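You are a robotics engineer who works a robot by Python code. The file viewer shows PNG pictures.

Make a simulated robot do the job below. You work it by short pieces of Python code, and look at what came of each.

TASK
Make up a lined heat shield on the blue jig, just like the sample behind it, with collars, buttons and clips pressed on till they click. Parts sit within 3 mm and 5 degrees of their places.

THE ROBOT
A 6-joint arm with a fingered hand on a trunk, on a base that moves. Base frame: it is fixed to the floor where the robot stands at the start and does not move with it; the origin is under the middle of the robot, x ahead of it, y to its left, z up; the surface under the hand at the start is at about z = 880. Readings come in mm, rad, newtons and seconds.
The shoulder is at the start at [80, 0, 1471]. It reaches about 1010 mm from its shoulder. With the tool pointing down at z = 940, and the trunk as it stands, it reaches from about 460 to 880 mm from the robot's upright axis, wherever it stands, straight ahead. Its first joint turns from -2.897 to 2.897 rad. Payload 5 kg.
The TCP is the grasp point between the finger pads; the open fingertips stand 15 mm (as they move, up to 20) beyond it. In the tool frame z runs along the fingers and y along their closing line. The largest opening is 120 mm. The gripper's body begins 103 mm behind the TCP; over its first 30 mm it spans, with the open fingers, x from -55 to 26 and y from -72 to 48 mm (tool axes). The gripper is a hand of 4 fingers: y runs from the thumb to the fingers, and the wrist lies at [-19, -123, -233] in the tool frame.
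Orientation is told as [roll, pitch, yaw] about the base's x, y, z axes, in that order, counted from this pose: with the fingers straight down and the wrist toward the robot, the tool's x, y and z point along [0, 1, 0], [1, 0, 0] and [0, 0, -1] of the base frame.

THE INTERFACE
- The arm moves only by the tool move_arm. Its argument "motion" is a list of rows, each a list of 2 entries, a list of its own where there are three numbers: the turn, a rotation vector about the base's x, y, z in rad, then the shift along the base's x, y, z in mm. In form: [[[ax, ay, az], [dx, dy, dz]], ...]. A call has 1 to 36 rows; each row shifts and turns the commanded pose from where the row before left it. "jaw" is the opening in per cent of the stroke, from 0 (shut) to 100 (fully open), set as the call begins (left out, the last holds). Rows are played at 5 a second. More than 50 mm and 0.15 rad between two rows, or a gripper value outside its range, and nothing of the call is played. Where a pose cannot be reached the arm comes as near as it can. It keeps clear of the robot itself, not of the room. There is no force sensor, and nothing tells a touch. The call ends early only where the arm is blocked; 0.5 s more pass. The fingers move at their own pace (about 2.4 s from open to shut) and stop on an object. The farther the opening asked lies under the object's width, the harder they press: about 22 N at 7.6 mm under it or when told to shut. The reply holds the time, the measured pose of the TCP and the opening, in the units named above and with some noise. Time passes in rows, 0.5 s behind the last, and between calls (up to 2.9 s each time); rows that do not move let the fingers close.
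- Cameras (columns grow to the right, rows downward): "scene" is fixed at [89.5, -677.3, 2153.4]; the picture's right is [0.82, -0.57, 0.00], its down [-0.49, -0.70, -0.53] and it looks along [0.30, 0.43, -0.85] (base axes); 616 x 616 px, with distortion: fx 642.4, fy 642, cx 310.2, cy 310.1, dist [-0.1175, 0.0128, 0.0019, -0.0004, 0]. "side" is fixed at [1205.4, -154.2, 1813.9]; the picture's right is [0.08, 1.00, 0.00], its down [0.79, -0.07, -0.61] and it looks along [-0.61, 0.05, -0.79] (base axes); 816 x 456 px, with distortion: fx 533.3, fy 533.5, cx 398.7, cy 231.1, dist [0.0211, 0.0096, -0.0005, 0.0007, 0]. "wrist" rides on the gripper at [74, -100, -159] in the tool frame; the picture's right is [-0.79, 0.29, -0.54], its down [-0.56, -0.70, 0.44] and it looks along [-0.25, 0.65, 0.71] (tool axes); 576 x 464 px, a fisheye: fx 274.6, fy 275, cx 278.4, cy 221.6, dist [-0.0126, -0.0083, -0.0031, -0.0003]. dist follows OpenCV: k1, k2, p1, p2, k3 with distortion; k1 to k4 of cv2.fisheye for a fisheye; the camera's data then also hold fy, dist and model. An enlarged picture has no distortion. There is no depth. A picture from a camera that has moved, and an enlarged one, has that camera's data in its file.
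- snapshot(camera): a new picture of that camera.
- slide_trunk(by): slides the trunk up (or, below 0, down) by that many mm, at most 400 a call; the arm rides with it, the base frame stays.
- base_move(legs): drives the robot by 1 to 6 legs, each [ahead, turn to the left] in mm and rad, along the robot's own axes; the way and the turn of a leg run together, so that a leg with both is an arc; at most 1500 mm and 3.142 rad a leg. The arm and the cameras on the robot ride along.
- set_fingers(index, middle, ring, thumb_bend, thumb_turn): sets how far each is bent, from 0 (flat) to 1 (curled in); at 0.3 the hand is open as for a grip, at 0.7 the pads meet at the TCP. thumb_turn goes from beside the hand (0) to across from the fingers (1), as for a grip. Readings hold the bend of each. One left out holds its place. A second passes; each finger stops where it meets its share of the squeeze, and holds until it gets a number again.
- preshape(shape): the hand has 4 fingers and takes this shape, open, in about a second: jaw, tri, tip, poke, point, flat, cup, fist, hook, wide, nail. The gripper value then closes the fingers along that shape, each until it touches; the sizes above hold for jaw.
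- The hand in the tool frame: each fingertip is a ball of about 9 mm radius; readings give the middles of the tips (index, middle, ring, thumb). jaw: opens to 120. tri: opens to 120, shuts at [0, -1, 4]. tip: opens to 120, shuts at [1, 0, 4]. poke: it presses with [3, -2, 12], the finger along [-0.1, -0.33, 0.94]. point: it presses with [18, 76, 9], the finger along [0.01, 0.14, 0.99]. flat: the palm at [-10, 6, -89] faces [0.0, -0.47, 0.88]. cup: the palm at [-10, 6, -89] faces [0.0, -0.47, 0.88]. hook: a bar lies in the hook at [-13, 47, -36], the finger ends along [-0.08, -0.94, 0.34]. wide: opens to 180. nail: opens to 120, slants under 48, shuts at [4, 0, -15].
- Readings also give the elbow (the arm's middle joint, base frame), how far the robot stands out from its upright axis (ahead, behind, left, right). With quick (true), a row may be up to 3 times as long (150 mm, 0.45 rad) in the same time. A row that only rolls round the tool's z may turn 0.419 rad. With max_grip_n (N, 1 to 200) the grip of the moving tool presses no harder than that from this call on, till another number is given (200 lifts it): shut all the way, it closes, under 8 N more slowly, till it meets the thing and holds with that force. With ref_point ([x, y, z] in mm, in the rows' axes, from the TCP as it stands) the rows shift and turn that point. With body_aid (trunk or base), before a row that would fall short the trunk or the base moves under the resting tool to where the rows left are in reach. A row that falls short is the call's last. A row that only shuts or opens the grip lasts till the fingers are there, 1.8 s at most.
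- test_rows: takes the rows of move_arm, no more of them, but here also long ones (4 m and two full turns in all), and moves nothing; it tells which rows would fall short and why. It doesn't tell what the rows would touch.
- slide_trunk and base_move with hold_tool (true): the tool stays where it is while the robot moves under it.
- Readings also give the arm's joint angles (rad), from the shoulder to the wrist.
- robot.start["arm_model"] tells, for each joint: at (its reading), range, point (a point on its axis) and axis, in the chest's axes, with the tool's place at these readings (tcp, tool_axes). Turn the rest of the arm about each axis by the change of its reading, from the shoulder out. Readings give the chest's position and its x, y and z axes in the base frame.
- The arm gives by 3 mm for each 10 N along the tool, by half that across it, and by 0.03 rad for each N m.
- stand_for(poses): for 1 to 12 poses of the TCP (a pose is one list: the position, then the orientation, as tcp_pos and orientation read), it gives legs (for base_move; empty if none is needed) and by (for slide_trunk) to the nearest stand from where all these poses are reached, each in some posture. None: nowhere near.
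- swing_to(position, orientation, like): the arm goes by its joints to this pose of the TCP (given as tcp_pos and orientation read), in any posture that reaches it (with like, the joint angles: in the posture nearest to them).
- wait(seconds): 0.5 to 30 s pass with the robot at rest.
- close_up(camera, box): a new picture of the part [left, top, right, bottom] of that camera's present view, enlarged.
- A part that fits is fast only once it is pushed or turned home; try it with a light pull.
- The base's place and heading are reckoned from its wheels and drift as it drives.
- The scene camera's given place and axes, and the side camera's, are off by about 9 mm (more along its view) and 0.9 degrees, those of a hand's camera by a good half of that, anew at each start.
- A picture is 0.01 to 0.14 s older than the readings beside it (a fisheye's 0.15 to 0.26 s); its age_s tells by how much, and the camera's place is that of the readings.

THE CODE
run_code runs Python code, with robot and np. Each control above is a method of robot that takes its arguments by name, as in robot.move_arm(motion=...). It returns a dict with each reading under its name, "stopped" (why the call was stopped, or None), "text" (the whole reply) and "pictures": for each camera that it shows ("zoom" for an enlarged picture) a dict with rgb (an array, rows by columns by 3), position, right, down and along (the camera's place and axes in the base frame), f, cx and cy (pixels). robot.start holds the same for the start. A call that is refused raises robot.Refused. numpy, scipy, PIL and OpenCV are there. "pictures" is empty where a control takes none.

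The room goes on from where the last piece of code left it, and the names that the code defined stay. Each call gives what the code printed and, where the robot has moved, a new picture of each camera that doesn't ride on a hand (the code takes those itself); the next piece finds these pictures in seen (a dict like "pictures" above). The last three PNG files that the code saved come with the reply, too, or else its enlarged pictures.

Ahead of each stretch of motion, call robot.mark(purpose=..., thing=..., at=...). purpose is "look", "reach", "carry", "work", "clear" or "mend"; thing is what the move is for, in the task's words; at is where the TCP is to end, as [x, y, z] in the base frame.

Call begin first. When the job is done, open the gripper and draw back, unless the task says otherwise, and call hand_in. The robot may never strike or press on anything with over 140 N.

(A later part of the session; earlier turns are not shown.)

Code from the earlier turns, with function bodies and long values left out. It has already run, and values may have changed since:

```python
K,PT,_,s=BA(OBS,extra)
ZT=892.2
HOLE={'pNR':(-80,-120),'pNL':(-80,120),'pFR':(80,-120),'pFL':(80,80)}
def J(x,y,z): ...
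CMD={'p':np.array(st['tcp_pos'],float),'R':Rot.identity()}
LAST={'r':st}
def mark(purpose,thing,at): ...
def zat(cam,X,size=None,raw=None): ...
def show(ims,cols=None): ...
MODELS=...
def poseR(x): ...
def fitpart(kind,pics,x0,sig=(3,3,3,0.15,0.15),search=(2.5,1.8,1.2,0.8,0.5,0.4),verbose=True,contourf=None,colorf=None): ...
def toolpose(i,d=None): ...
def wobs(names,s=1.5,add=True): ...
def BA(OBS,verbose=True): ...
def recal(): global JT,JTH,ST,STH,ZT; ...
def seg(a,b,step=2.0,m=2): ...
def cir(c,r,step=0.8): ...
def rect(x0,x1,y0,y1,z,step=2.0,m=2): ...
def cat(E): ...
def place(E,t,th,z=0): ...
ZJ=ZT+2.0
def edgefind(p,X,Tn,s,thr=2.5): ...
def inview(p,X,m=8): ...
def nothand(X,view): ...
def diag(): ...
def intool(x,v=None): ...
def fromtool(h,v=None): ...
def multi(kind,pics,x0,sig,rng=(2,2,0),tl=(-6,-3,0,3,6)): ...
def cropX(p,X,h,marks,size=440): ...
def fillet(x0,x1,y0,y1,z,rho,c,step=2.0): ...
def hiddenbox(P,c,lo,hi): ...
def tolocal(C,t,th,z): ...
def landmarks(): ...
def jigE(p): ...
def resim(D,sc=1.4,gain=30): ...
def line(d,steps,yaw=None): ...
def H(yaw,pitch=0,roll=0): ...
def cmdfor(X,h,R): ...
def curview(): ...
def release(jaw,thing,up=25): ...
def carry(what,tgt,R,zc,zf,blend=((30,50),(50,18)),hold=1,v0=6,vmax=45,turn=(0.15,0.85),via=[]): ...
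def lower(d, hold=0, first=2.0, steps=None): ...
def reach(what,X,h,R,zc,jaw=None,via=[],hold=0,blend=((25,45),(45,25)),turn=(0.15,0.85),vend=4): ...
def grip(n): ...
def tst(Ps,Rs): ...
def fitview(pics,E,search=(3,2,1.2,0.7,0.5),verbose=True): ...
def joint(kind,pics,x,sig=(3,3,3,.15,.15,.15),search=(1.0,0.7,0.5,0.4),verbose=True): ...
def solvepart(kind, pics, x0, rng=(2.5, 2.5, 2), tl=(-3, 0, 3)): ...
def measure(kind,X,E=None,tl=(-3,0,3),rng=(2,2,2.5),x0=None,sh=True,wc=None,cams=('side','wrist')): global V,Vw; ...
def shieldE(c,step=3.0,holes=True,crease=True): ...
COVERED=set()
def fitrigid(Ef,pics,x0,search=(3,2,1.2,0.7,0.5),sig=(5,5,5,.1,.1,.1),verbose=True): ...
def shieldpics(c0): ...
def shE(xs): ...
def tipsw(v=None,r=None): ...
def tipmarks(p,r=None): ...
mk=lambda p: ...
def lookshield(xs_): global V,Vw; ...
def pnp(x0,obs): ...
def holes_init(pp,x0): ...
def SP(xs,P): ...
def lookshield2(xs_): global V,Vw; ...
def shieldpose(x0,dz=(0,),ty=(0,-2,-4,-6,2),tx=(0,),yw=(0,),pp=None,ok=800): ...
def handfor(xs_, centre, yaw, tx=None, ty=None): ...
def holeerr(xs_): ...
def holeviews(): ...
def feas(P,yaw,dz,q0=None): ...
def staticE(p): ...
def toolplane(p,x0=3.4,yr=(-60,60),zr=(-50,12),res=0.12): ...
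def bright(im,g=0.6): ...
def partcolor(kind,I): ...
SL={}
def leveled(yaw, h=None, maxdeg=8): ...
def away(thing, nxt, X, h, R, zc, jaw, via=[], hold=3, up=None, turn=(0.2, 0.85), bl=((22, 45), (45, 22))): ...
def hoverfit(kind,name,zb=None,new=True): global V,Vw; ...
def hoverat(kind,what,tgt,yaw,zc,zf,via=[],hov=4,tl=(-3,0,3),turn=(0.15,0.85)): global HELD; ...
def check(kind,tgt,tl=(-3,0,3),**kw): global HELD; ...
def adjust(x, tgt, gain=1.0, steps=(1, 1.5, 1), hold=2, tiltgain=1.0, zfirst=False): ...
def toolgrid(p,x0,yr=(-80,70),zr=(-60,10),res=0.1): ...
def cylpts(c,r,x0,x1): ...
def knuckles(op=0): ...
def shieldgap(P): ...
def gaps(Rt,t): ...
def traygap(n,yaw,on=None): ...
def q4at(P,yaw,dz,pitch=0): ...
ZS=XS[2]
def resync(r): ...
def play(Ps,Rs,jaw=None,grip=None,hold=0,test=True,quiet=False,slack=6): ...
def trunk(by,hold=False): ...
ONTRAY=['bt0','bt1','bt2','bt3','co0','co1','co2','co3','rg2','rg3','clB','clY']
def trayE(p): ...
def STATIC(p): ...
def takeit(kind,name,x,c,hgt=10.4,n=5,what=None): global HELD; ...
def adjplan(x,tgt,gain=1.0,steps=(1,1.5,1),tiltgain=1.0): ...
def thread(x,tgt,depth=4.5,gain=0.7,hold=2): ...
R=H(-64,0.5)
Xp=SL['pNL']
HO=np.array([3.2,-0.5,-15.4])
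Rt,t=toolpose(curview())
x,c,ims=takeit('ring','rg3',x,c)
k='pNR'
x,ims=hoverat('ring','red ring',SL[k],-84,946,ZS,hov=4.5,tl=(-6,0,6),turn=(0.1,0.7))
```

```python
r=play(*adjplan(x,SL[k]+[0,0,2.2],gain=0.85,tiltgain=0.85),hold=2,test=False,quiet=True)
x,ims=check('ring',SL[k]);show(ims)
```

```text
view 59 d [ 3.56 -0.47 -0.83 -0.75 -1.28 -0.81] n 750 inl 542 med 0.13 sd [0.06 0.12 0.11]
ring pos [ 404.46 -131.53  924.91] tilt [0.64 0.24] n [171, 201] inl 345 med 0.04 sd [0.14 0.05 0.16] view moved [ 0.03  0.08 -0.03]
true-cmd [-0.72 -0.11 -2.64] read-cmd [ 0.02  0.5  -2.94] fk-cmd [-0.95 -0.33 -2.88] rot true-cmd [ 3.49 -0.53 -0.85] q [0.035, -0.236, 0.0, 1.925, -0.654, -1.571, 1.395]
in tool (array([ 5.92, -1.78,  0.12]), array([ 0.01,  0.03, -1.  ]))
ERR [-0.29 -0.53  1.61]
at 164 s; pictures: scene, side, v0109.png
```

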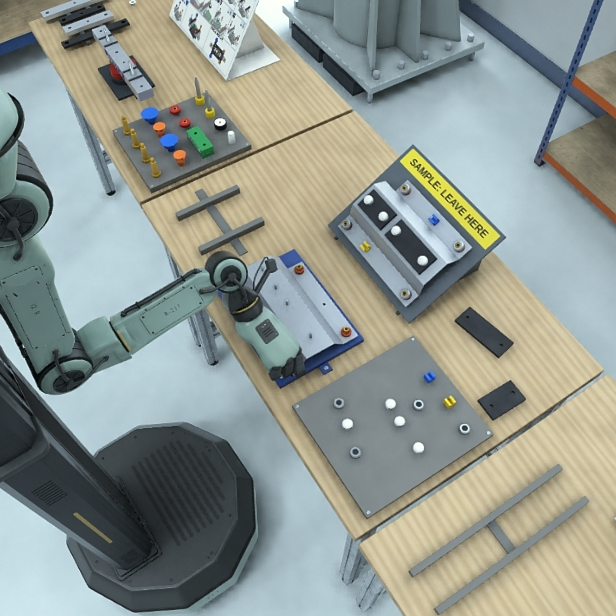

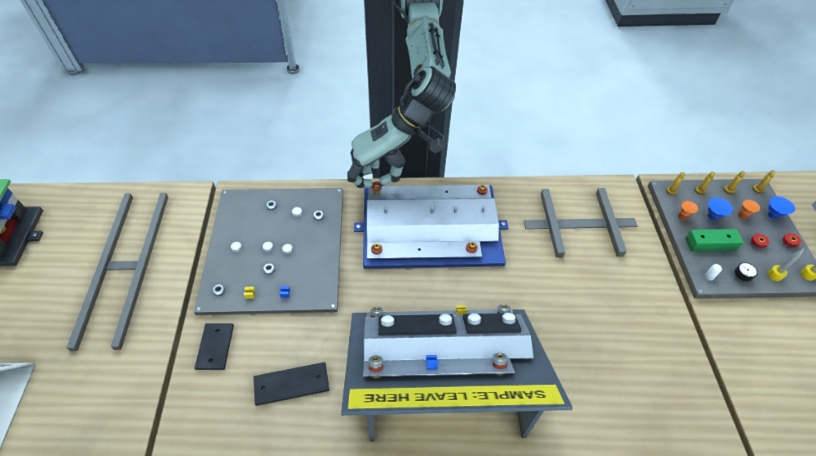

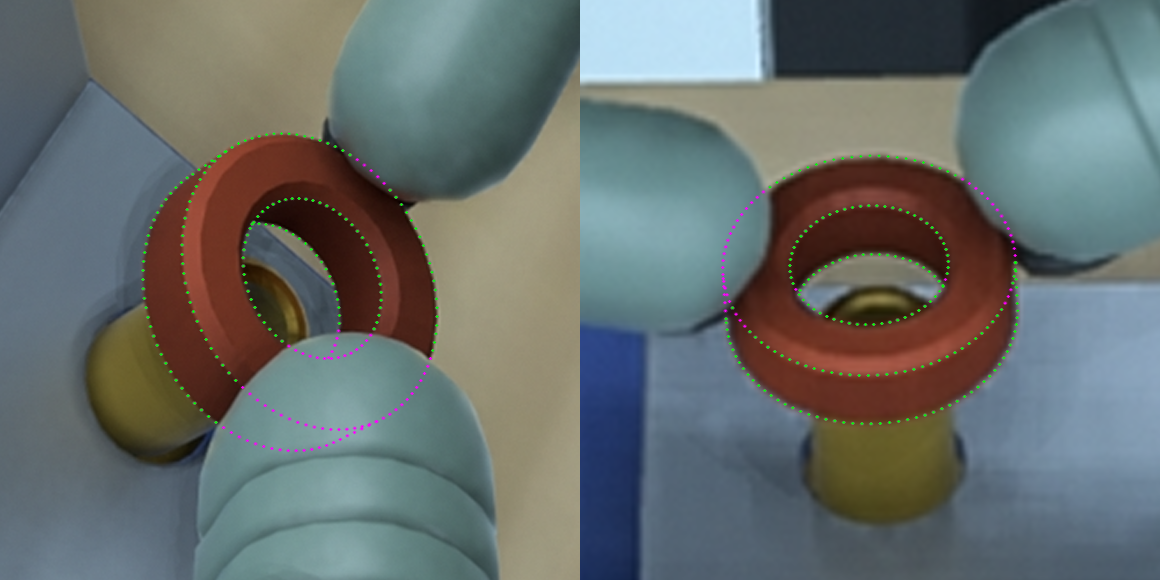

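```python
r=thread(x,SL[k],gain=0.8);x,ims=check('ring',SL[k])
if x[2]-SL[k][2]<-3.2 and np.degrees(np.hypot(x[3],x[4]))<9:
    r=lower([0,0,-(x[2]-ZS-1.0)],hold=1,steps=[3,4.5,3.3]);x,ims2=check('ring',np.r_[SL[k][:2],ZS]);ims+=ims2
show(ims,2)
```

```text
t 165.4 stop None tcp [400.4, -131.5, 918.7] meas-cmd [ 0.69  1.88 -2.84] ori [0.011, -0.018, -1.467] w 12.8 chestz 1558.5
   tips [[4.4, 15.1, -13.7], [-10.3, -3.4, -62.8], [-32.1, -6.6, -72.5], [2.8, -20.5, -15.9]] bend [0.73, 0.97, 0.99, 0.48, 1.0]
view 60 d [ 4.27 -2.29 -0.83  0.44 -0.77  0.38] n 723 inl 521 med 0.14 sd [0.05 0.14 0.11]
ring pos [ 404.4  -130.74  919.4 ] tilt [-0.98 16.96] n [169, 179] inl 309 med 0.06 sd [0.14 0.06 0.16] view moved [ 0.08  0.16 -0.08]
true-cmd [ 0.52  0.49 -1.49] read-cmd [ 0.69  1.88 -2.84] fk-cmd [ 0.03  0.48 -2.02] rot true-cmd [ 4.1  -2.44 -0.89] q [0.031, -0.234, 0.0, 1.908, -0.654, -1.56, 1.407]
in tool (array([ 4.36, -1.72,  0.66]), array([ 0.3 ,  0.03, -0.95]))
ERR [-0.35  0.26 -3.9 ]
at 165 s; pictures: scene, side, v0110.png
```

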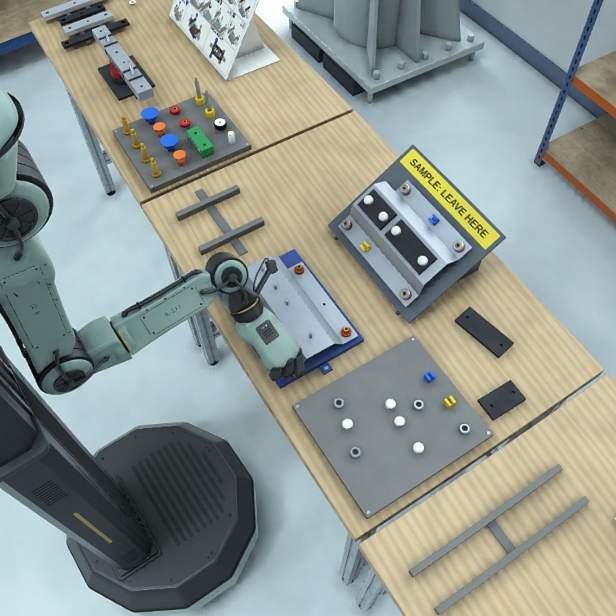

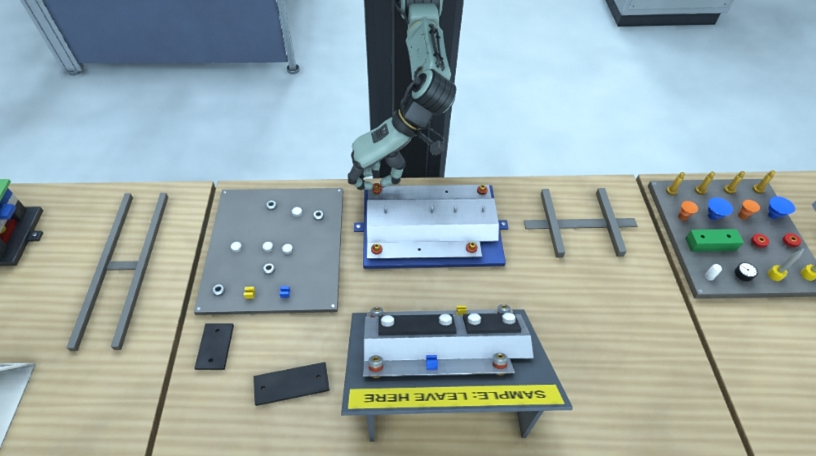

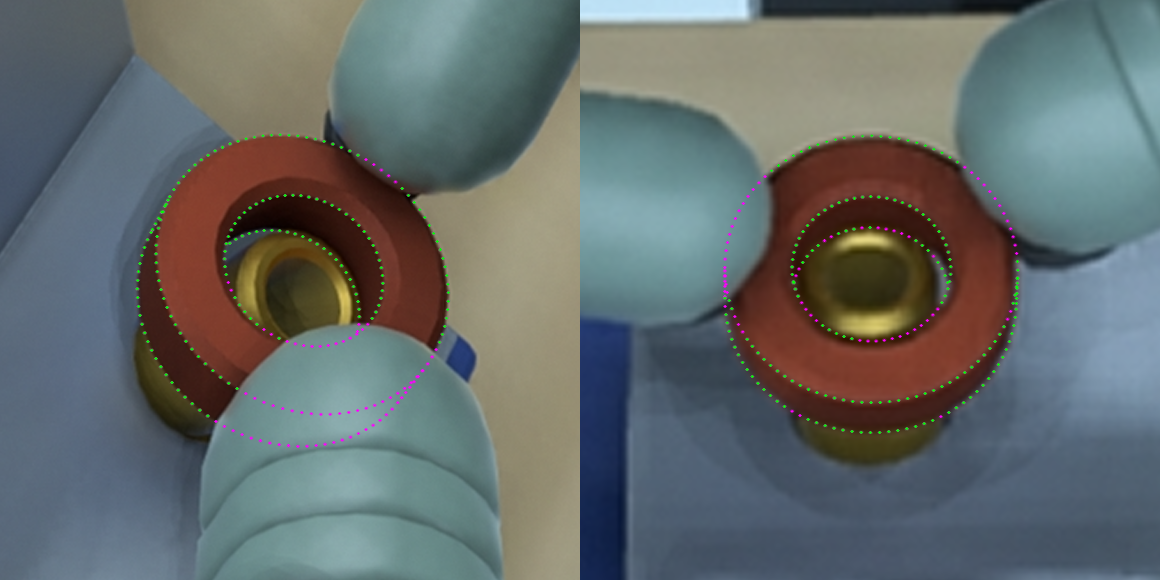

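```python
p0=CMD['p'];r=play([p0+[-1.0,-0.1,0],p0+[-1.8,-0.2,-0.8],p0+[-1.8,-0.2,-2.5]],[CMD['R']]*3,hold=2,test=False)
x,ims=check('ring',SL[k],tl=(-14,-7,0,4));show(ims)
```

```text
t 166.5 stop None tcp [398.5, -133.8, 915.7] meas-cmd [ 0.59 -0.22 -3.34] ori [0.011, -0.017, -1.467] w 12.7 chestz 1558.5
   tips [[4.4, 15.1, -13.7], [-10.3, -3.4, -62.8], [-32.1, -6.6, -72.5], [2.8, -20.5, -15.9]] bend [0.73, 0.97, 0.99, 0.48, 1.0]
view 61 d [ 5.3  -1.9  -0.82 -0.66 -1.42 -0.56] n 663 inl 476 med 0.14 sd [0.06 0.14 0.12]
ring pos [ 403.24 -131.3   916.21] tilt [-0.1   8.37] n [157, 180] inl 297 med 0.07 sd [0.15 0.06 0.17] view moved [ 0.06  0.1  -0.07]
true-cmd [-0.6  -0.21 -2.44] read-cmd [ 0.59 -0.22 -3.34] fk-cmd [-1.92 -0.2  -3.09] rot true-cmd [ 5.16 -2.08 -0.84] q [0.035, -0.241, 0.0, 1.904, -0.653, -1.552, 1.41]
in tool (array([ 6.15, -1.87,  0.43]), array([ 0.16,  0.03, -0.99]))
ERR [-1.51 -0.3  -7.09]
at 167 s; pictures: scene, side, v0111.png
```

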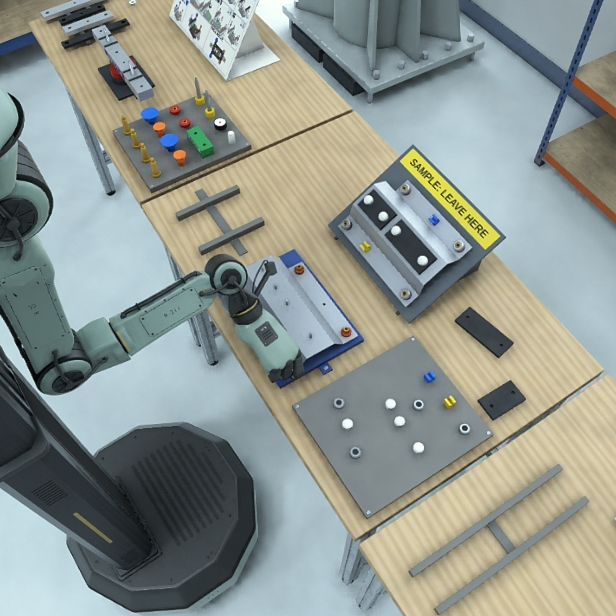

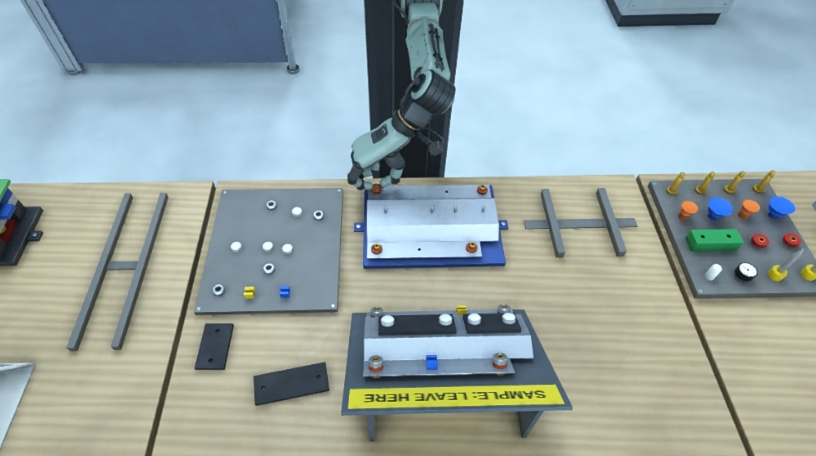

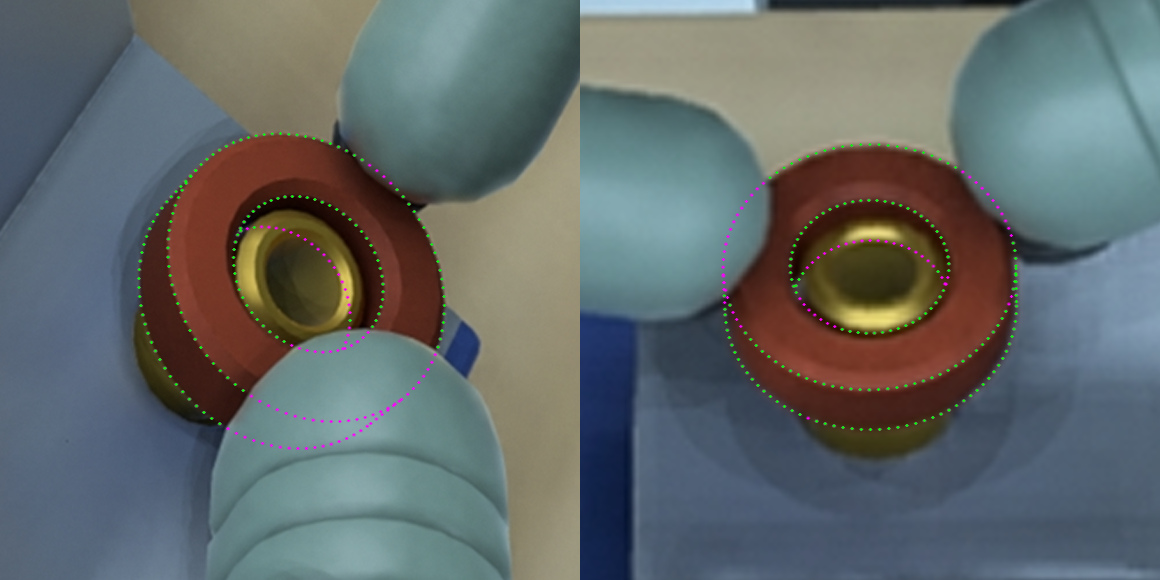

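```python
r=lower([0.4,0.2,-(x[2]-ZS-1.3)],hold=1,steps=[2.5,3.5,3]);x,ims=check('ring',np.r_[SL[k][:2],ZS],tl=(-7,0,4));show(ims)
for n in ['co0','co1','co2','co3']: print(n,[(y,traygap(n,y)) for y in(-50,-60,-65,-70,-75,-80,-90)])
```

```text
t 167.7 stop None tcp [398.2, -132.3, 907.7] meas-cmd [-0.11  1.08 -2.57] ori [0.011, -0.018, -1.467] w 12.6 chestz 1558.5
   tips [[4.4, 15.1, -13.7], [-10.3, -3.4, -62.8], [-32.1, -6.6, -72.5], [3.2, -19.2, -17.2]] bend [0.73, 0.97, 0.99, 0.48, 1.0]
view 62 d [ 3.91 -3.25  0.42 -0.91 -0.46 -0.23] n 644 inl 464 med 0.16 sd [0.05 0.16 0.12]
ring pos [ 403.74 -129.88  908.21] tilt [0.19 6.35] n [121, 140] inl 228 med 0.05 sd [0.15 0.07 0.18] view moved [ 0.07  0.18 -0.05]
true-cmd [-0.85  0.82 -2.08] read-cmd [-0.11  1.08 -2.57] fk-cmd [-0.71  0.96 -1.8 ] rot true-cmd [ 3.74 -3.39  0.38] q [0.03, -0.239, 0.0, 1.88, -0.654, -1.534, 1.429]
in tool (array([ 6.53, -2.  ,  0.02]), array([ 0.12,  0.03, -0.99]))
ERR [-1.01  1.12  2.06]
co0 [(-50, (18, 'bt2')), (-60, (12, 'bt2')), (-65, (9, 'bt2')), (-70, (6, 'bt2')), (-75, (2, 'bt2')), (-80, (-2, 'bt2')), (-90, (-10, 'bt2'))]
co1 [(-50, (-10, 'bt0')), (-60, (-1, 'bt0')), (-65, (4, 'bt0')), (-70, (9, 'bt0')), (-75, (13, 'bt0')), (-80, (17, 'bt0')), (-90, (24, 'bt0'))]
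co2 [(-50, (33, 'bt2')), (-60, (27, 'bt2')), (-65, (24, 'bt2')), (-70, (20, 'bt2')), (-75, (15, 'bt2')), (-80, (11, 'bt2')), (-90, (1, 'bt2'))]
co3 [(-50, (27, 'clY')), (-60, (19, 'clY')), (-65, (15, 'clY')), (-70, (10, 'clY')), (-75, (6, 'clY')), (-80, (1, 'clY')), (-90, (-10, 'clY'))]
at 168 s; pictures: scene, side, v0112.png
```

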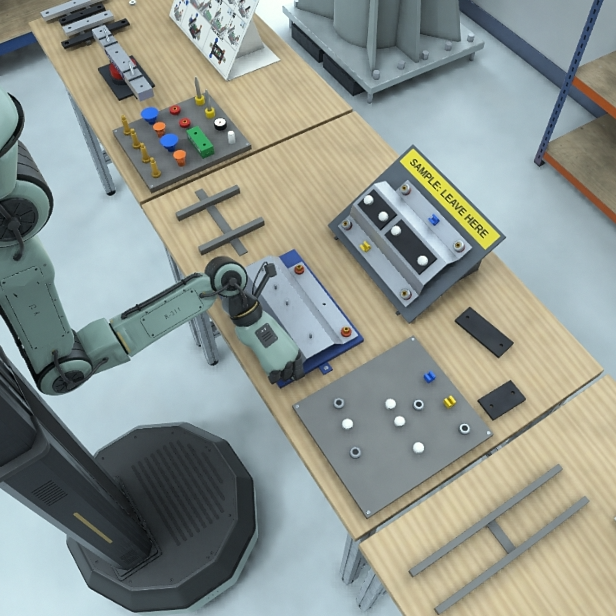

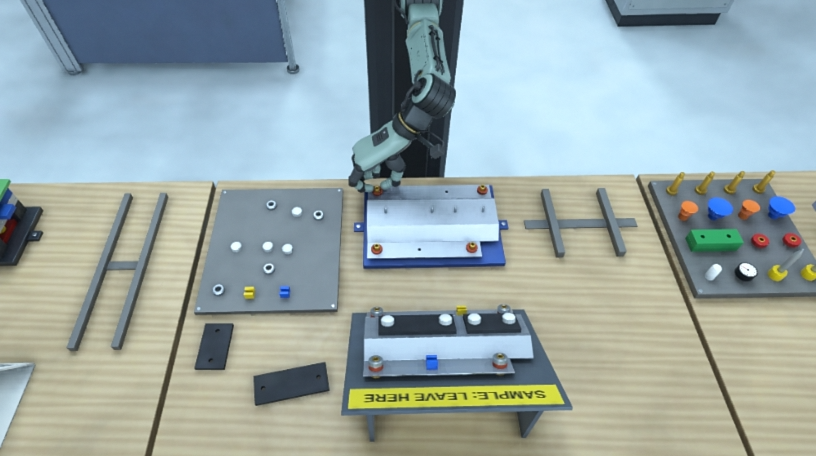

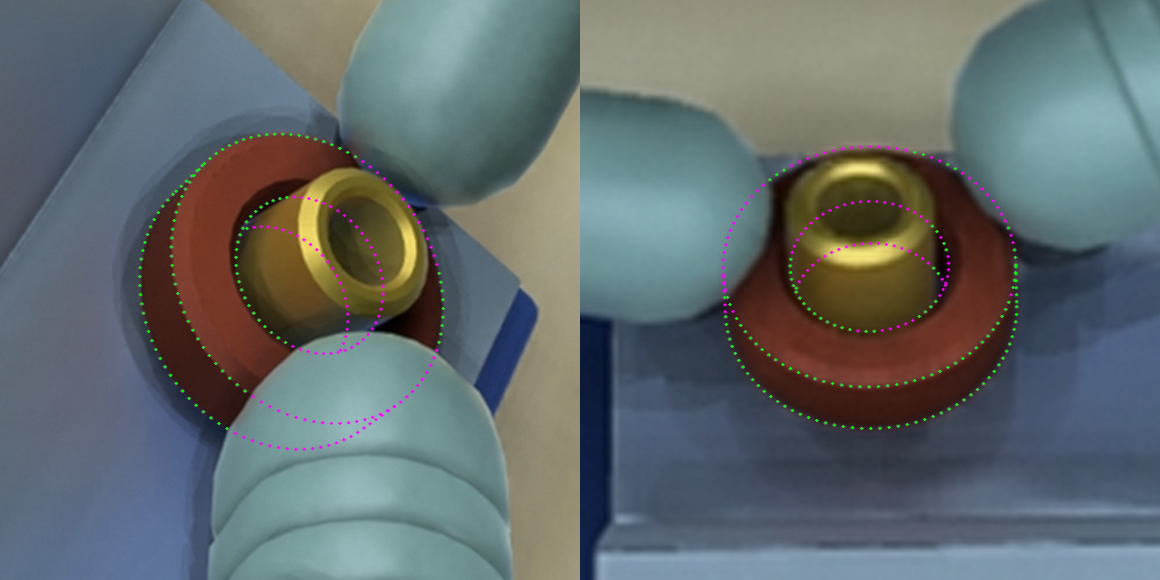

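```python
COVERED.add('pNR');OFF=np.array([-0.1,0.5,-1.9])
R=H(-58,0.5);SKIP={'co0'}
r=away('red ring','steel collar',np.r_[PT['co0'][:2],ZT+10.4+8],HO,R,942,27,turn=(0.3,0.9),bl=((18,40),(40,22)))
x,c,ims=hoverfit('collar','co0')
Xp=SL['pNR'];show(ims+[cropX(zat(cam,Xp),Xp-[0,0,8],24,[],580) for cam in('side',)])
```

```text
view 63 d [ 0.96  2.2   1.44 -1.79 -0.27 -0.03] n 521 inl 457 med 0.09 sd [0.08 0.05 0.14]
collar pos [ 452.08 -264.27  892.18] tilt deg [ 0.   -0.02] n [261] inl 211 med 0.08 sd [0.04 0.04 0.01] [0.11 0.11]
collar pos [ 452.08 -264.26  892.18] tilt [ 0.1  -0.06] n [265, 262] inl 446 med 0.08 sd [0.05 0.04 0.02] view moved [ 0.06  0.12 -0.  ]
true-cmd [-1.83  0.34 -1.93] read-cmd [-1.67  0.98 -1.88] fk-cmd [-1.76  0.47 -1.13] rot true-cmd [0.82 2.46 1.29] q [0.543, -0.106, 0.0, 1.733, -0.312, -1.066, 0.541]
pinch - part [-1.48 -0.18 18.37] tips [3.2, 24.8, -15.6] [3.0, -26.0, -16.9]
at 172 s; pictures: scene, side, v0113.png
```

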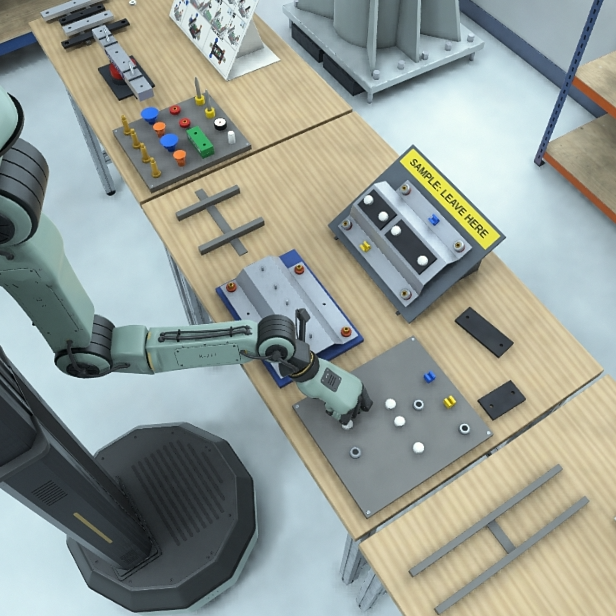

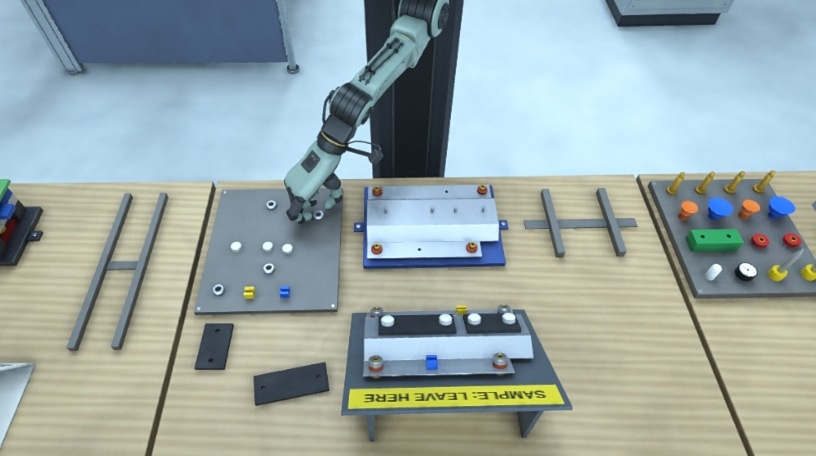

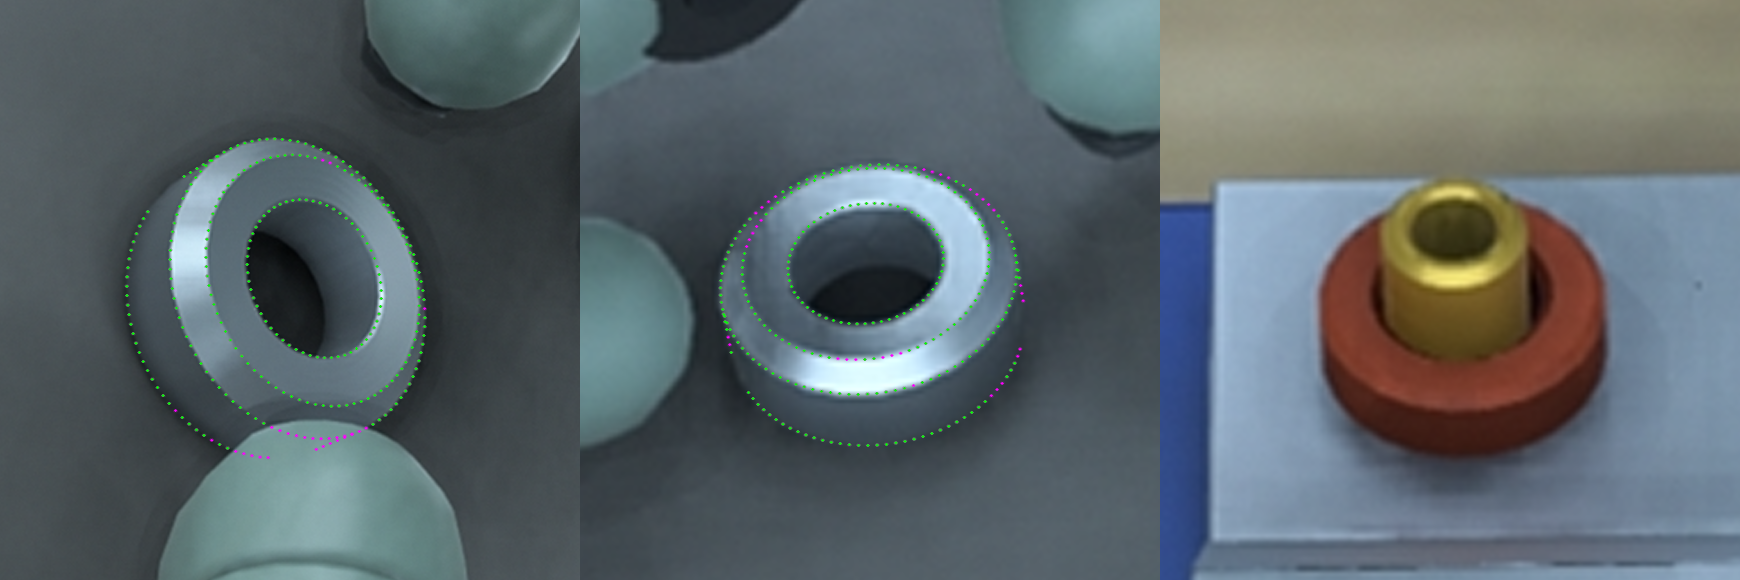

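```python
MODELS['collar']['c']=[(11.95,0.1),(12,7),(10,9),(6.3,9),(6.3,0.05)]
x,c,ims=takeit('collar','co0',x,c,hgt=10.2);show(ims)
```

```text
down [ 1.11  0.13 -8.17]
t 172.6 stop None tcp [449.5, -265.7, 887.8] meas-cmd [-1.48  0.95 -1.11] ori [-0.002, 0.011, -1.011] w 32.6 chestz 1558.5
   tips [[3.2, 24.8, -15.6], [-11.3, -5.5, -56.4], [-32.9, -8.1, -64.4], [3.0, -26.0, -16.9]] bend [0.71, 0.93, 0.95, 0.48, 1.0]
view 64 d [ 1.57  1.87  1.95 -0.62 -0.72  0.12] n 510 inl 438 med 0.09 sd [0.09 0.06 0.13]
collar pos [ 452.08 -264.25  892.18] tilt deg [-0.   -0.02] n [262] inl 206 med 0.07 sd [0.04 0.04 0.01] [0.11 0.11]
collar pos [ 452.07 -264.27  892.18] tilt [ 0.03 -0.06] n [270, 265] inl 439 med 0.08 sd [0.05 0.04 0.02] view moved [ 0.07  0.14 -0.08]
true-cmd [-0.65 -0.08 -1.86] read-cmd [-1.48  0.95 -1.11] fk-cmd [-0.67 -0.37 -1.17] rot true-cmd [1.45 1.89 1.79] q [0.541, -0.099, 0.0, 1.702, -0.318, -1.044, 0.552]
pinch - part [ 0.81 -0.48 10.27] tips [3.2, 24.8, -15.6] [3.0, -26.0, -16.9]
tool err [ 0.43  0.83 -0.08]
t 174.1 stop None tcp [449.5, -265.6, 888.3] meas-cmd [-1.48  1.05 -0.61] ori [-0.002, 0.01, -1.011] w 16.4 chestz 1558.5
   tips [[3.3, 16.0, -15.1], [-10.9, -5.1, -61.9], [-32.2, -8.1, -71.1], [2.7, -20.5, -16.9]] bend [0.73, 0.96, 0.98, 0.48, 1.0]
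view 65 d [ 1.62  1.56  1.73 -0.77 -0.65  0.34] n 516 inl 440 med 0.09 sd [0.09 0.06 0.14]
collar pos [ 452.01 -263.64  892.31] tilt [-1.3  -1.14] n [198, 226] inl 319 med 0.11 sd [0.13 0.07 0.16] view moved [ 0.05  0.09 -0.08]
true-cmd [-0.81 -0.06 -1.64] read-cmd [-1.48  1.05 -0.61] fk-cmd [-0.66 -0.41 -0.83] rot true-cmd [1.62 1.37 1.66] q [0.541, -0.099, 0.0, 1.703, -0.318, -1.045, 0.552]
in tool (array([ 3.19, -1.68, -5.03]), array([-0.01, -0.04, -1.  ]))
[[ 461.56 -278.64   10.01]
 [ 438.6  -268.73   57.04]
 [ 419.01 -277.59   66.28]
 [ 441.67 -248.06   12.21]]
at 174 s; pictures: scene, side, v0114.png
```

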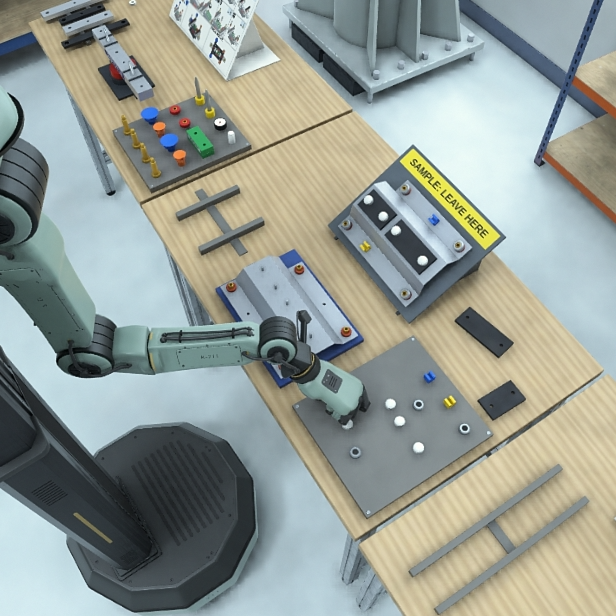

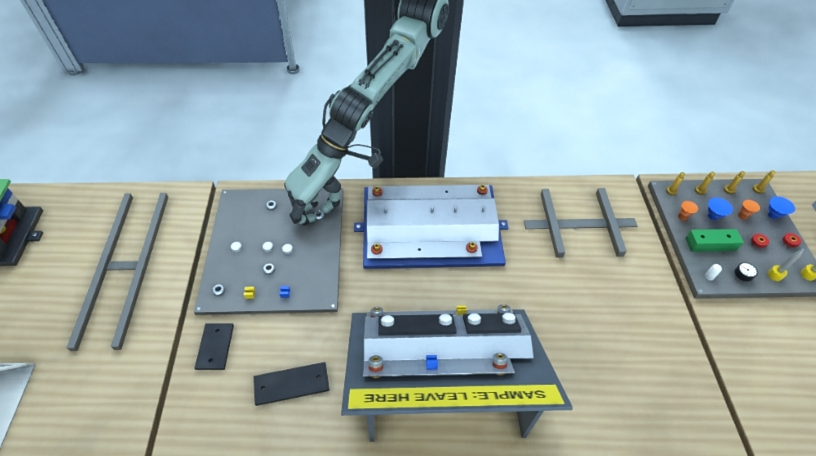

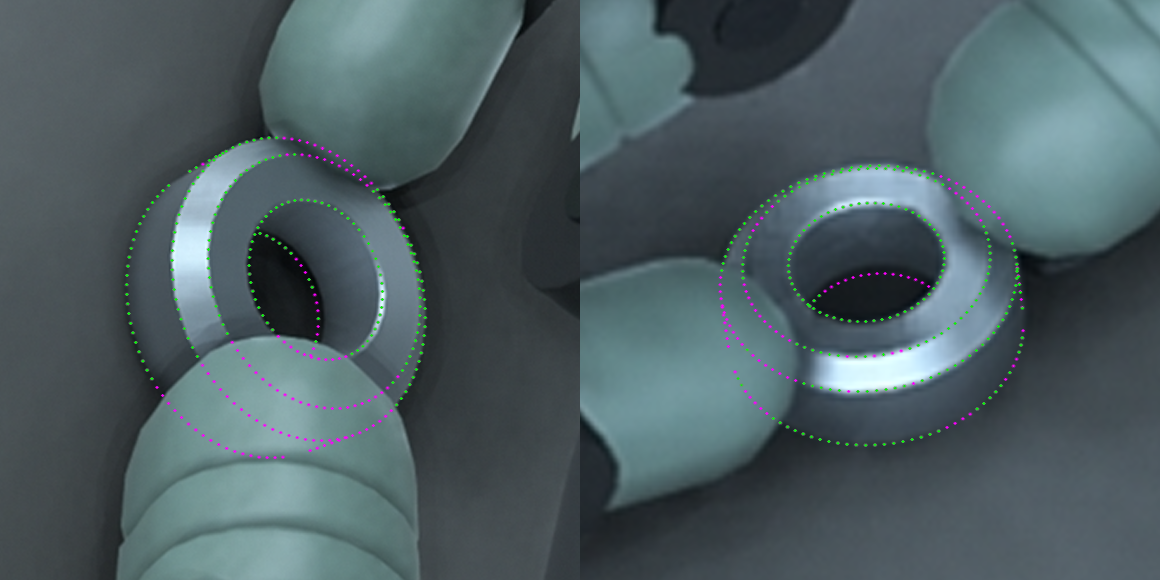

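```python
MODELS['collar']={'poly':[(7.3,0),(12,0),(12,7),(10,9),(6.3,9),(6.3,1)],'c':[(11.95,0.1),(12,7),(10,9),(6.3,9),(6.3,1.0)],'l':[(12,1,6.5)]}
ONTRAY.remove('co0');SKIP=set()
def sleevefit(k,cams=('scene','side'),sz=0.2):
    X=J(*HOLE[k],ZJ+0.1);pp=[zat(c,X+[0,0,20]) for c in cams]
    MODELS['tube']['l']=[(5.9,22,27)]
    xx,D=fitpart('tube',pp,np.r_[X,0,0],sig=(1,1,sz,0.002,0.002),search=(1.0,0.7,0.5,0.4))
    S=xx[:3]+poseR(xx)@[0,0,29];print(k,S,'change',S-SL[k]);return S,D
for k in HOLE:
    S,D=sleevefit(k,sz=0.05)
    SL[k]=S
HELD=(np.array([3.5,-2.0,-3.5]),np.array([0,-0.04,-1.]))
k='pFR';ZC=ZS+8
x,ims=hoverat('collar','steel collar',SL[k],-75,948,ZC,hov=5,tl=(-6,0,6),turn=(0.1,0.8));show(ims)
```

```text
tube pos [ 404.76 -130.53  894.28] tilt deg [-0.    0.01] n [0, 103] inl 82 med 0.12 sd [0.1  0.08 0.05] [0.11 0.11]
pNR [ 404.76 -130.53  923.28] change [ 0.01  0.47 -0.02]
tube pos [418.37 108.96 894.31] tilt deg [ 0.01 -0.  ] n [118, 112] inl 197 med 0.08 sd [0.07 0.07 0.04] [0.11 0.11]
pNL [418.37 108.96 923.31] change [ 0.21  0.02 -0.05]
tube pos [ 564.09 -139.89  894.3 ] tilt deg [-0.01  0.  ] n [131, 127] inl 217 med 0.08 sd [0.07 0.07 0.04] [0.11 0.11]
pFR [ 564.09 -139.89  923.3 ] change [-0.01  0.04  0.11]
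tube pos [575.77  59.6  894.29] tilt deg [0.02 0.02] n [128, 128] inl 215 med 0.08 sd [0.07 0.07 0.04] [0.11 0.11]
pFL [575.78  59.59 923.29] change [-0.   -0.01 -0.03]
[  0.     2.29 -75.  ]
t 176.9 stop None tcp [561.8, -142.6, 923.9] meas-cmd [ 0.51  0.49 -2.72] ori [0.001, 0.043, -1.305] w 15.1 chestz 1558.5
   tips [[3.3, 16.0, -15.1], [-10.8, -2.4, -66.9], [-32.6, -6.2, -76.5], [2.8, -19.9, -16.2]] bend [0.73, 1.0, 1.0, 0.48, 1.0]
view 66 d [ 3.11  1.75  1.99 -0.13 -0.6  -0.39] n 488 inl 358 med 0.1 sd [0.07 0.13 0.14]
collar pos [ 563.14 -141.01  927.47] tilt [-2.08  1.05] n [201, 229] inl 366 med 0.07 sd [0.14 0.06 0.19] view moved [ 0.13  0.16 -0.11]
true-cmd [-0.1   0.05 -2.4 ] read-cmd [ 0.51  0.49 -2.72] fk-cmd [-1.55 -0.54 -2.81] rot true-cmd [2.85 1.94 1.94] q [0.091, 0.134, 0.0, 1.555, -0.564, -1.475, 1.21]
in tool (array([ 2.41, -1.59, -3.18]), array([ 0.03, -0.07, -1.  ]))
ERR [-0.95 -1.12  4.17]
at 177 s; pictures: scene, side, v0115.png
```

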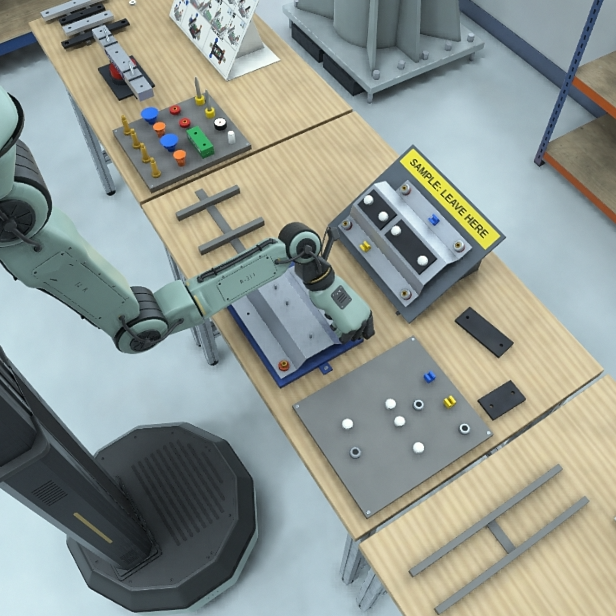

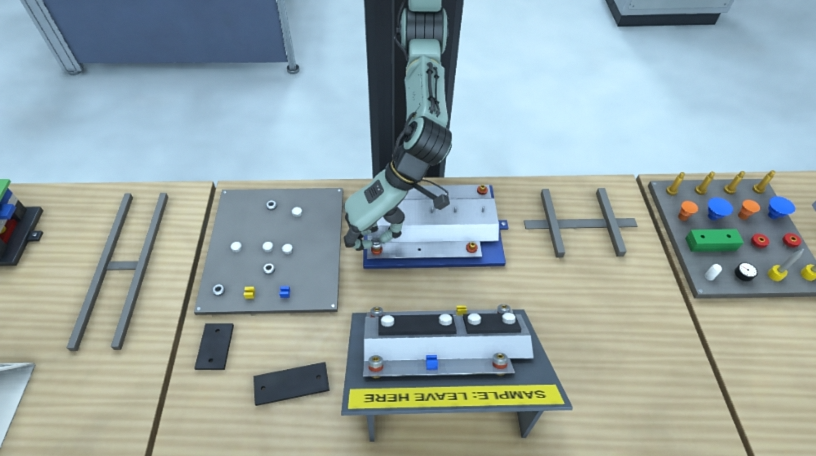

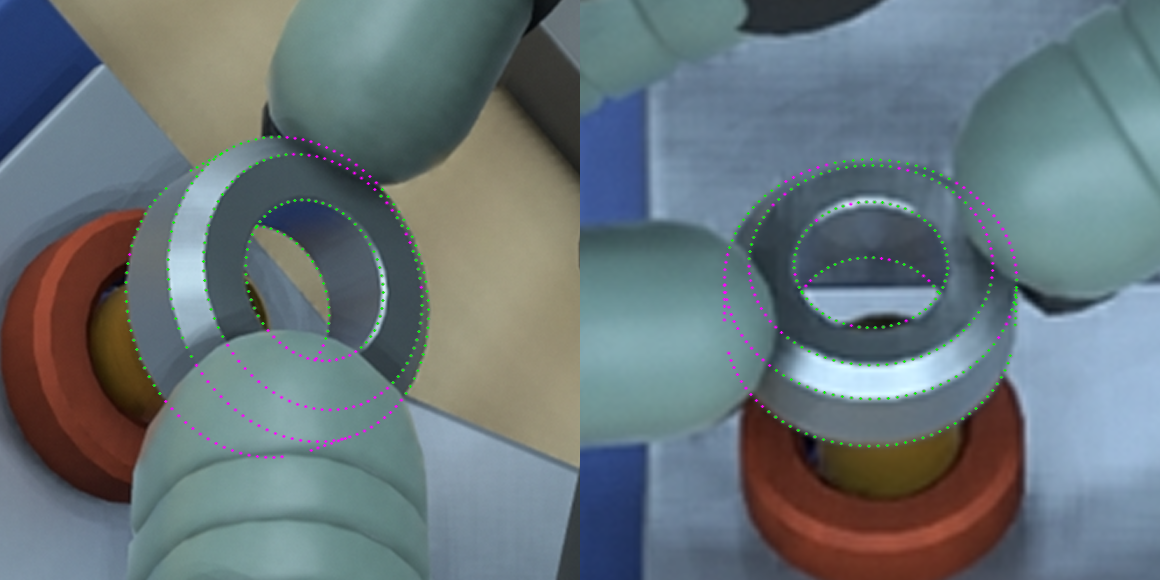

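```python
r=play(*adjplan(x,SL[k]+[0,0,1.4],gain=0.8,tiltgain=0.9),hold=2,test=False,quiet=True)
x,ims=check('collar',SL[k]);show(ims)
```

```text
view 67 d [ 1.92  5.1   2.15 -0.86 -0.72  0.24] n 445 inl 320 med 0.1 sd [0.07 0.13 0.15]
collar pos [ 563.59 -140.06  925.3 ] tilt [-0.08  0.73] n [200, 225] inl 356 med 0.07 sd [0.14 0.06 0.19] view moved [ 0.23  0.32 -0.2 ]
true-cmd [-0.73  0.1  -1.86] read-cmd [-0.41  1.09 -1.86] fk-cmd [-1.07  0.19 -2.11] rot true-cmd [1.35 5.5  2.07] q [0.105, 0.131, 0.0, 1.56, -0.529, -1.463, 1.204]
in tool (array([ 2.7 , -1.51, -3.25]), array([ 0.03, -0.07, -1.  ]))
ERR [-0.5  -0.17  2.  ]
at 178 s; pictures: scene, side, v0116.png
```

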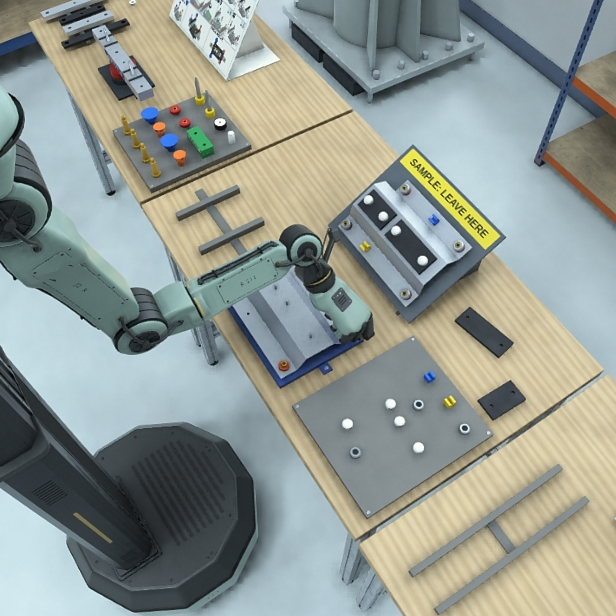

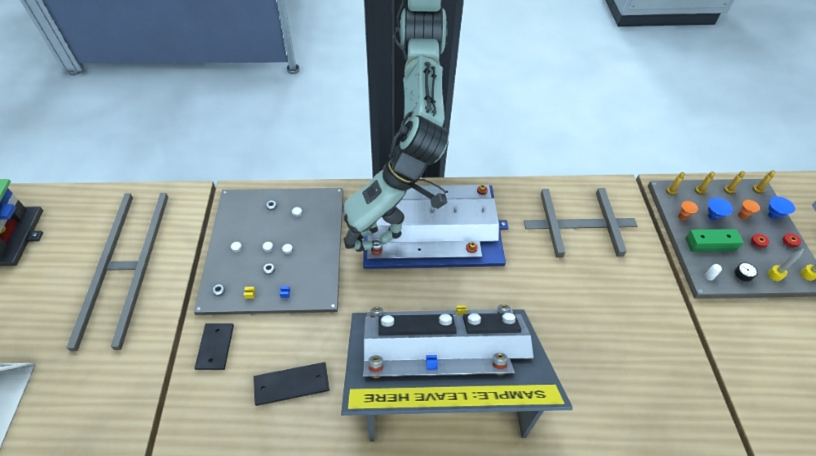

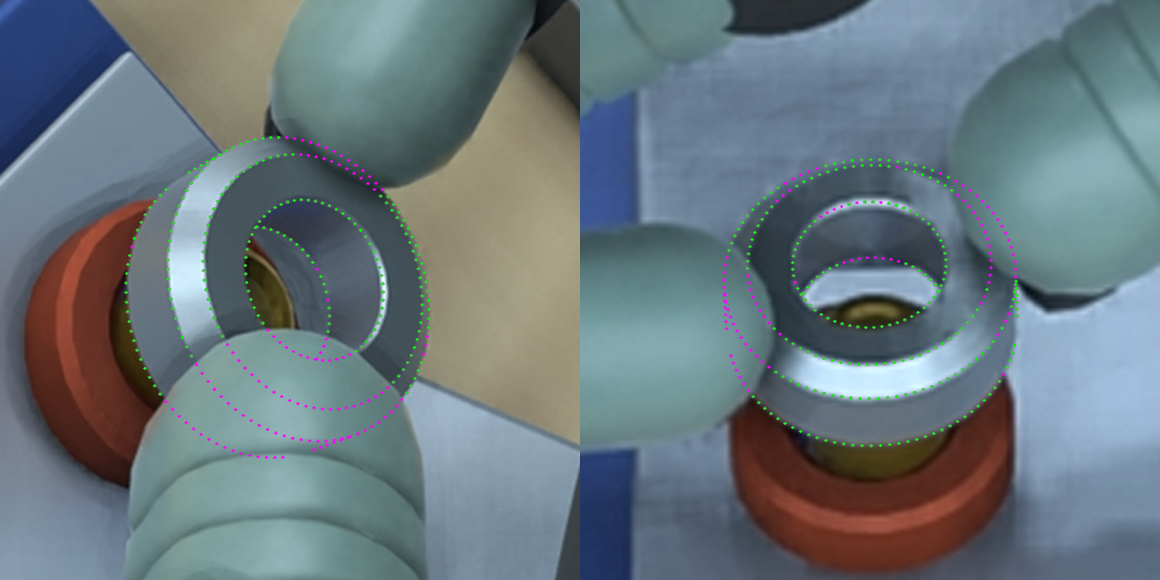

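```python
r=lower([0.1,0.1,-5.5],hold=2,steps=[1.5,2,2]);x,ims=check('collar',SL[k],tl=(-5,0,5));show(ims)
```

```text
t 179.1 stop None tcp [561.2, -142.0, 916.1] meas-cmd [-1.01 -0.01 -2.16] ori [0.016, 0.071, -1.306] w 15.1 chestz 1558.5
   tips [[3.3, 16.0, -15.1], [-10.8, -2.4, -66.9], [-33.9, -5.6, -76.3], [2.8, -19.9, -16.2]] bend [0.73, 1.0, 1.0, 0.48, 1.0]
view 68 d [ 1.76  6.62  2.07 -1.2  -0.91 -0.26] n 413 inl 308 med 0.09 sd [0.06 0.14 0.16]
collar pos [ 563.35 -140.06  919.32] tilt [0.1  0.72] n [186, 213] inl 346 med 0.08 sd [0.14 0.07 0.19] view moved [ 0.21  0.33 -0.2 ]
true-cmd [-1.09 -0.08 -2.35] read-cmd [-1.01 -0.01 -2.16] fk-cmd [-1.45 -0.14 -2.4 ] rot true-cmd [1.18 6.92 1.99] q [0.105, 0.131, 0.0, 1.543, -0.531, -1.449, 1.211]
in tool (array([ 2.74, -1.59, -3.27]), array([ 0.03, -0.07, -1.  ]))
ERR [-0.74 -0.17 -3.98]
at 179 s; pictures: scene, side, v0117.png
```

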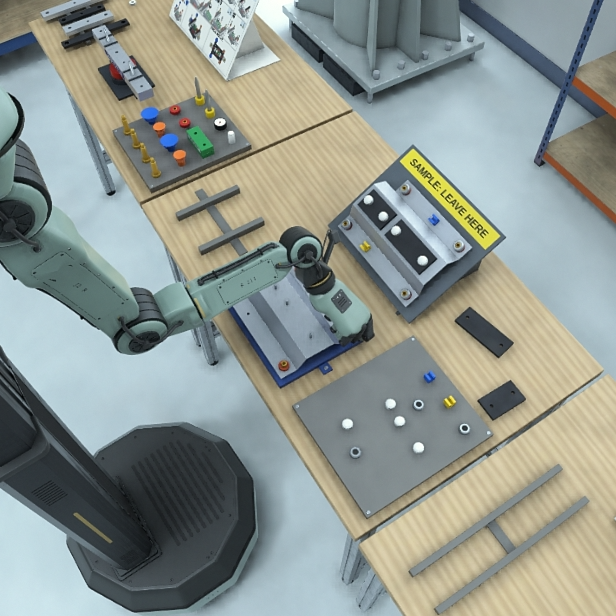

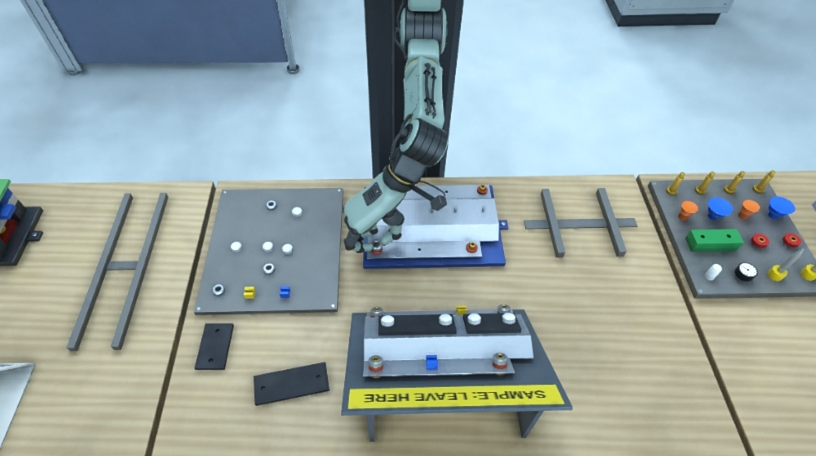

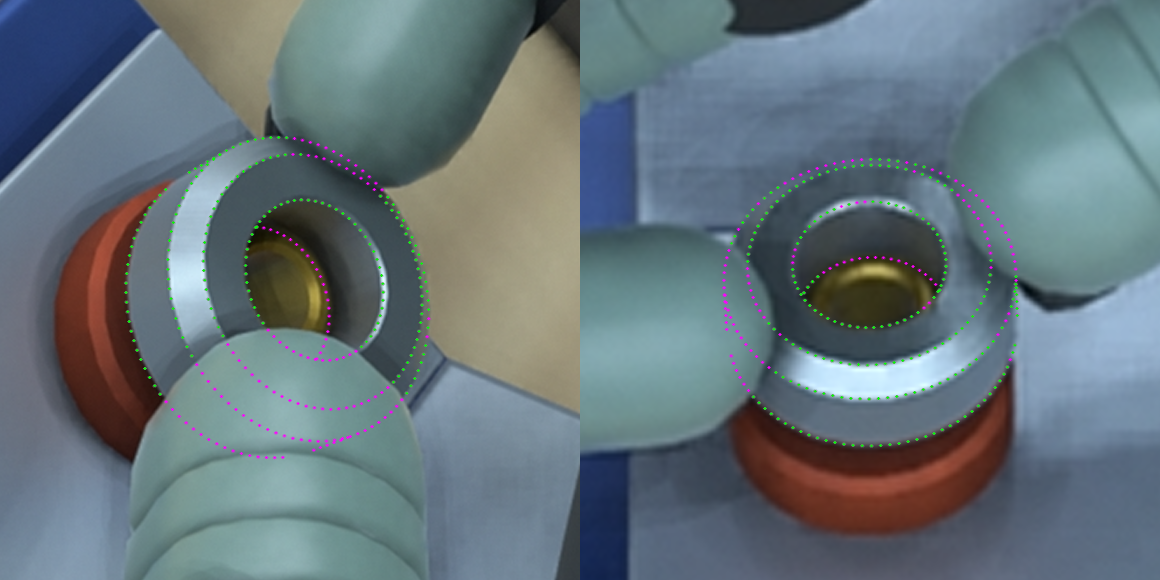

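```python
mark('work','steel collar',CMD['p']+[0,0,-5.2])
def st(kind,seat,tl=(-3,0,3)):
    x,ims=check(kind,seat,tl=tl);Rt,t=toolpose(curview());print('>>> gap to seat %.2f'%(x[2]-seat[2]),'hand dz %.2f'%(t[2]-CMD['p'][2]-OFF[2]),'tips',LAST['r']['fingertips'][0],LAST['r']['fingertips'][3]);return x,ims
seat=np.r_[SL[k][:2],ZC]
r=lower([0.2,0.05,-5.2],hold=1,steps=[2,2,1.2]);x,ims=st('collar',seat);show(ims)
```

```text
t 180.0 stop None tcp [562.5, -140.6, 912.6] meas-cmd [ 0.09  1.34 -0.46] ori [0.016, 0.069, -1.306] w 15.1 chestz 1558.5
   tips [[4.3, 16.5, -14.7], [-10.8, -2.4, -66.9], [-33.9, -5.6, -76.3], [2.8, -19.9, -16.2]] bend [0.73, 1.0, 1.0, 0.48, 1.0]
view 69 d [ 1.34  5.27  2.22 -0.75 -0.58  0.61] n 392 inl 297 med 0.1 sd [0.07 0.14 0.19]
collar pos [ 564.11 -139.51  915.25] tilt [ 0.73 -0.43] n [186, 213] inl 341 med 0.08 sd [0.14 0.08 0.2 ] view moved [ 0.19  0.32 -0.22]
true-cmd [-0.66  0.24 -1.51] read-cmd [ 0.09  1.34 -0.46] fk-cmd [-0.04 -0.36 -0.89] rot true-cmd [0.77 5.1  2.12] q [0.105, 0.133, 0.0, 1.529, -0.532, -1.436, 1.222]
in tool (array([ 2.92, -1.75, -3.54]), array([ 0.01, -0.06, -1.  ]))
ERR [0.02 0.38 1.11]
>>> gap to seat 1.11 hand dz 0.39 tips [4.3, 16.5, -14.7] [2.8, -19.9, -16.2]
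at 180 s; pictures: scene, side, v0118.png
```

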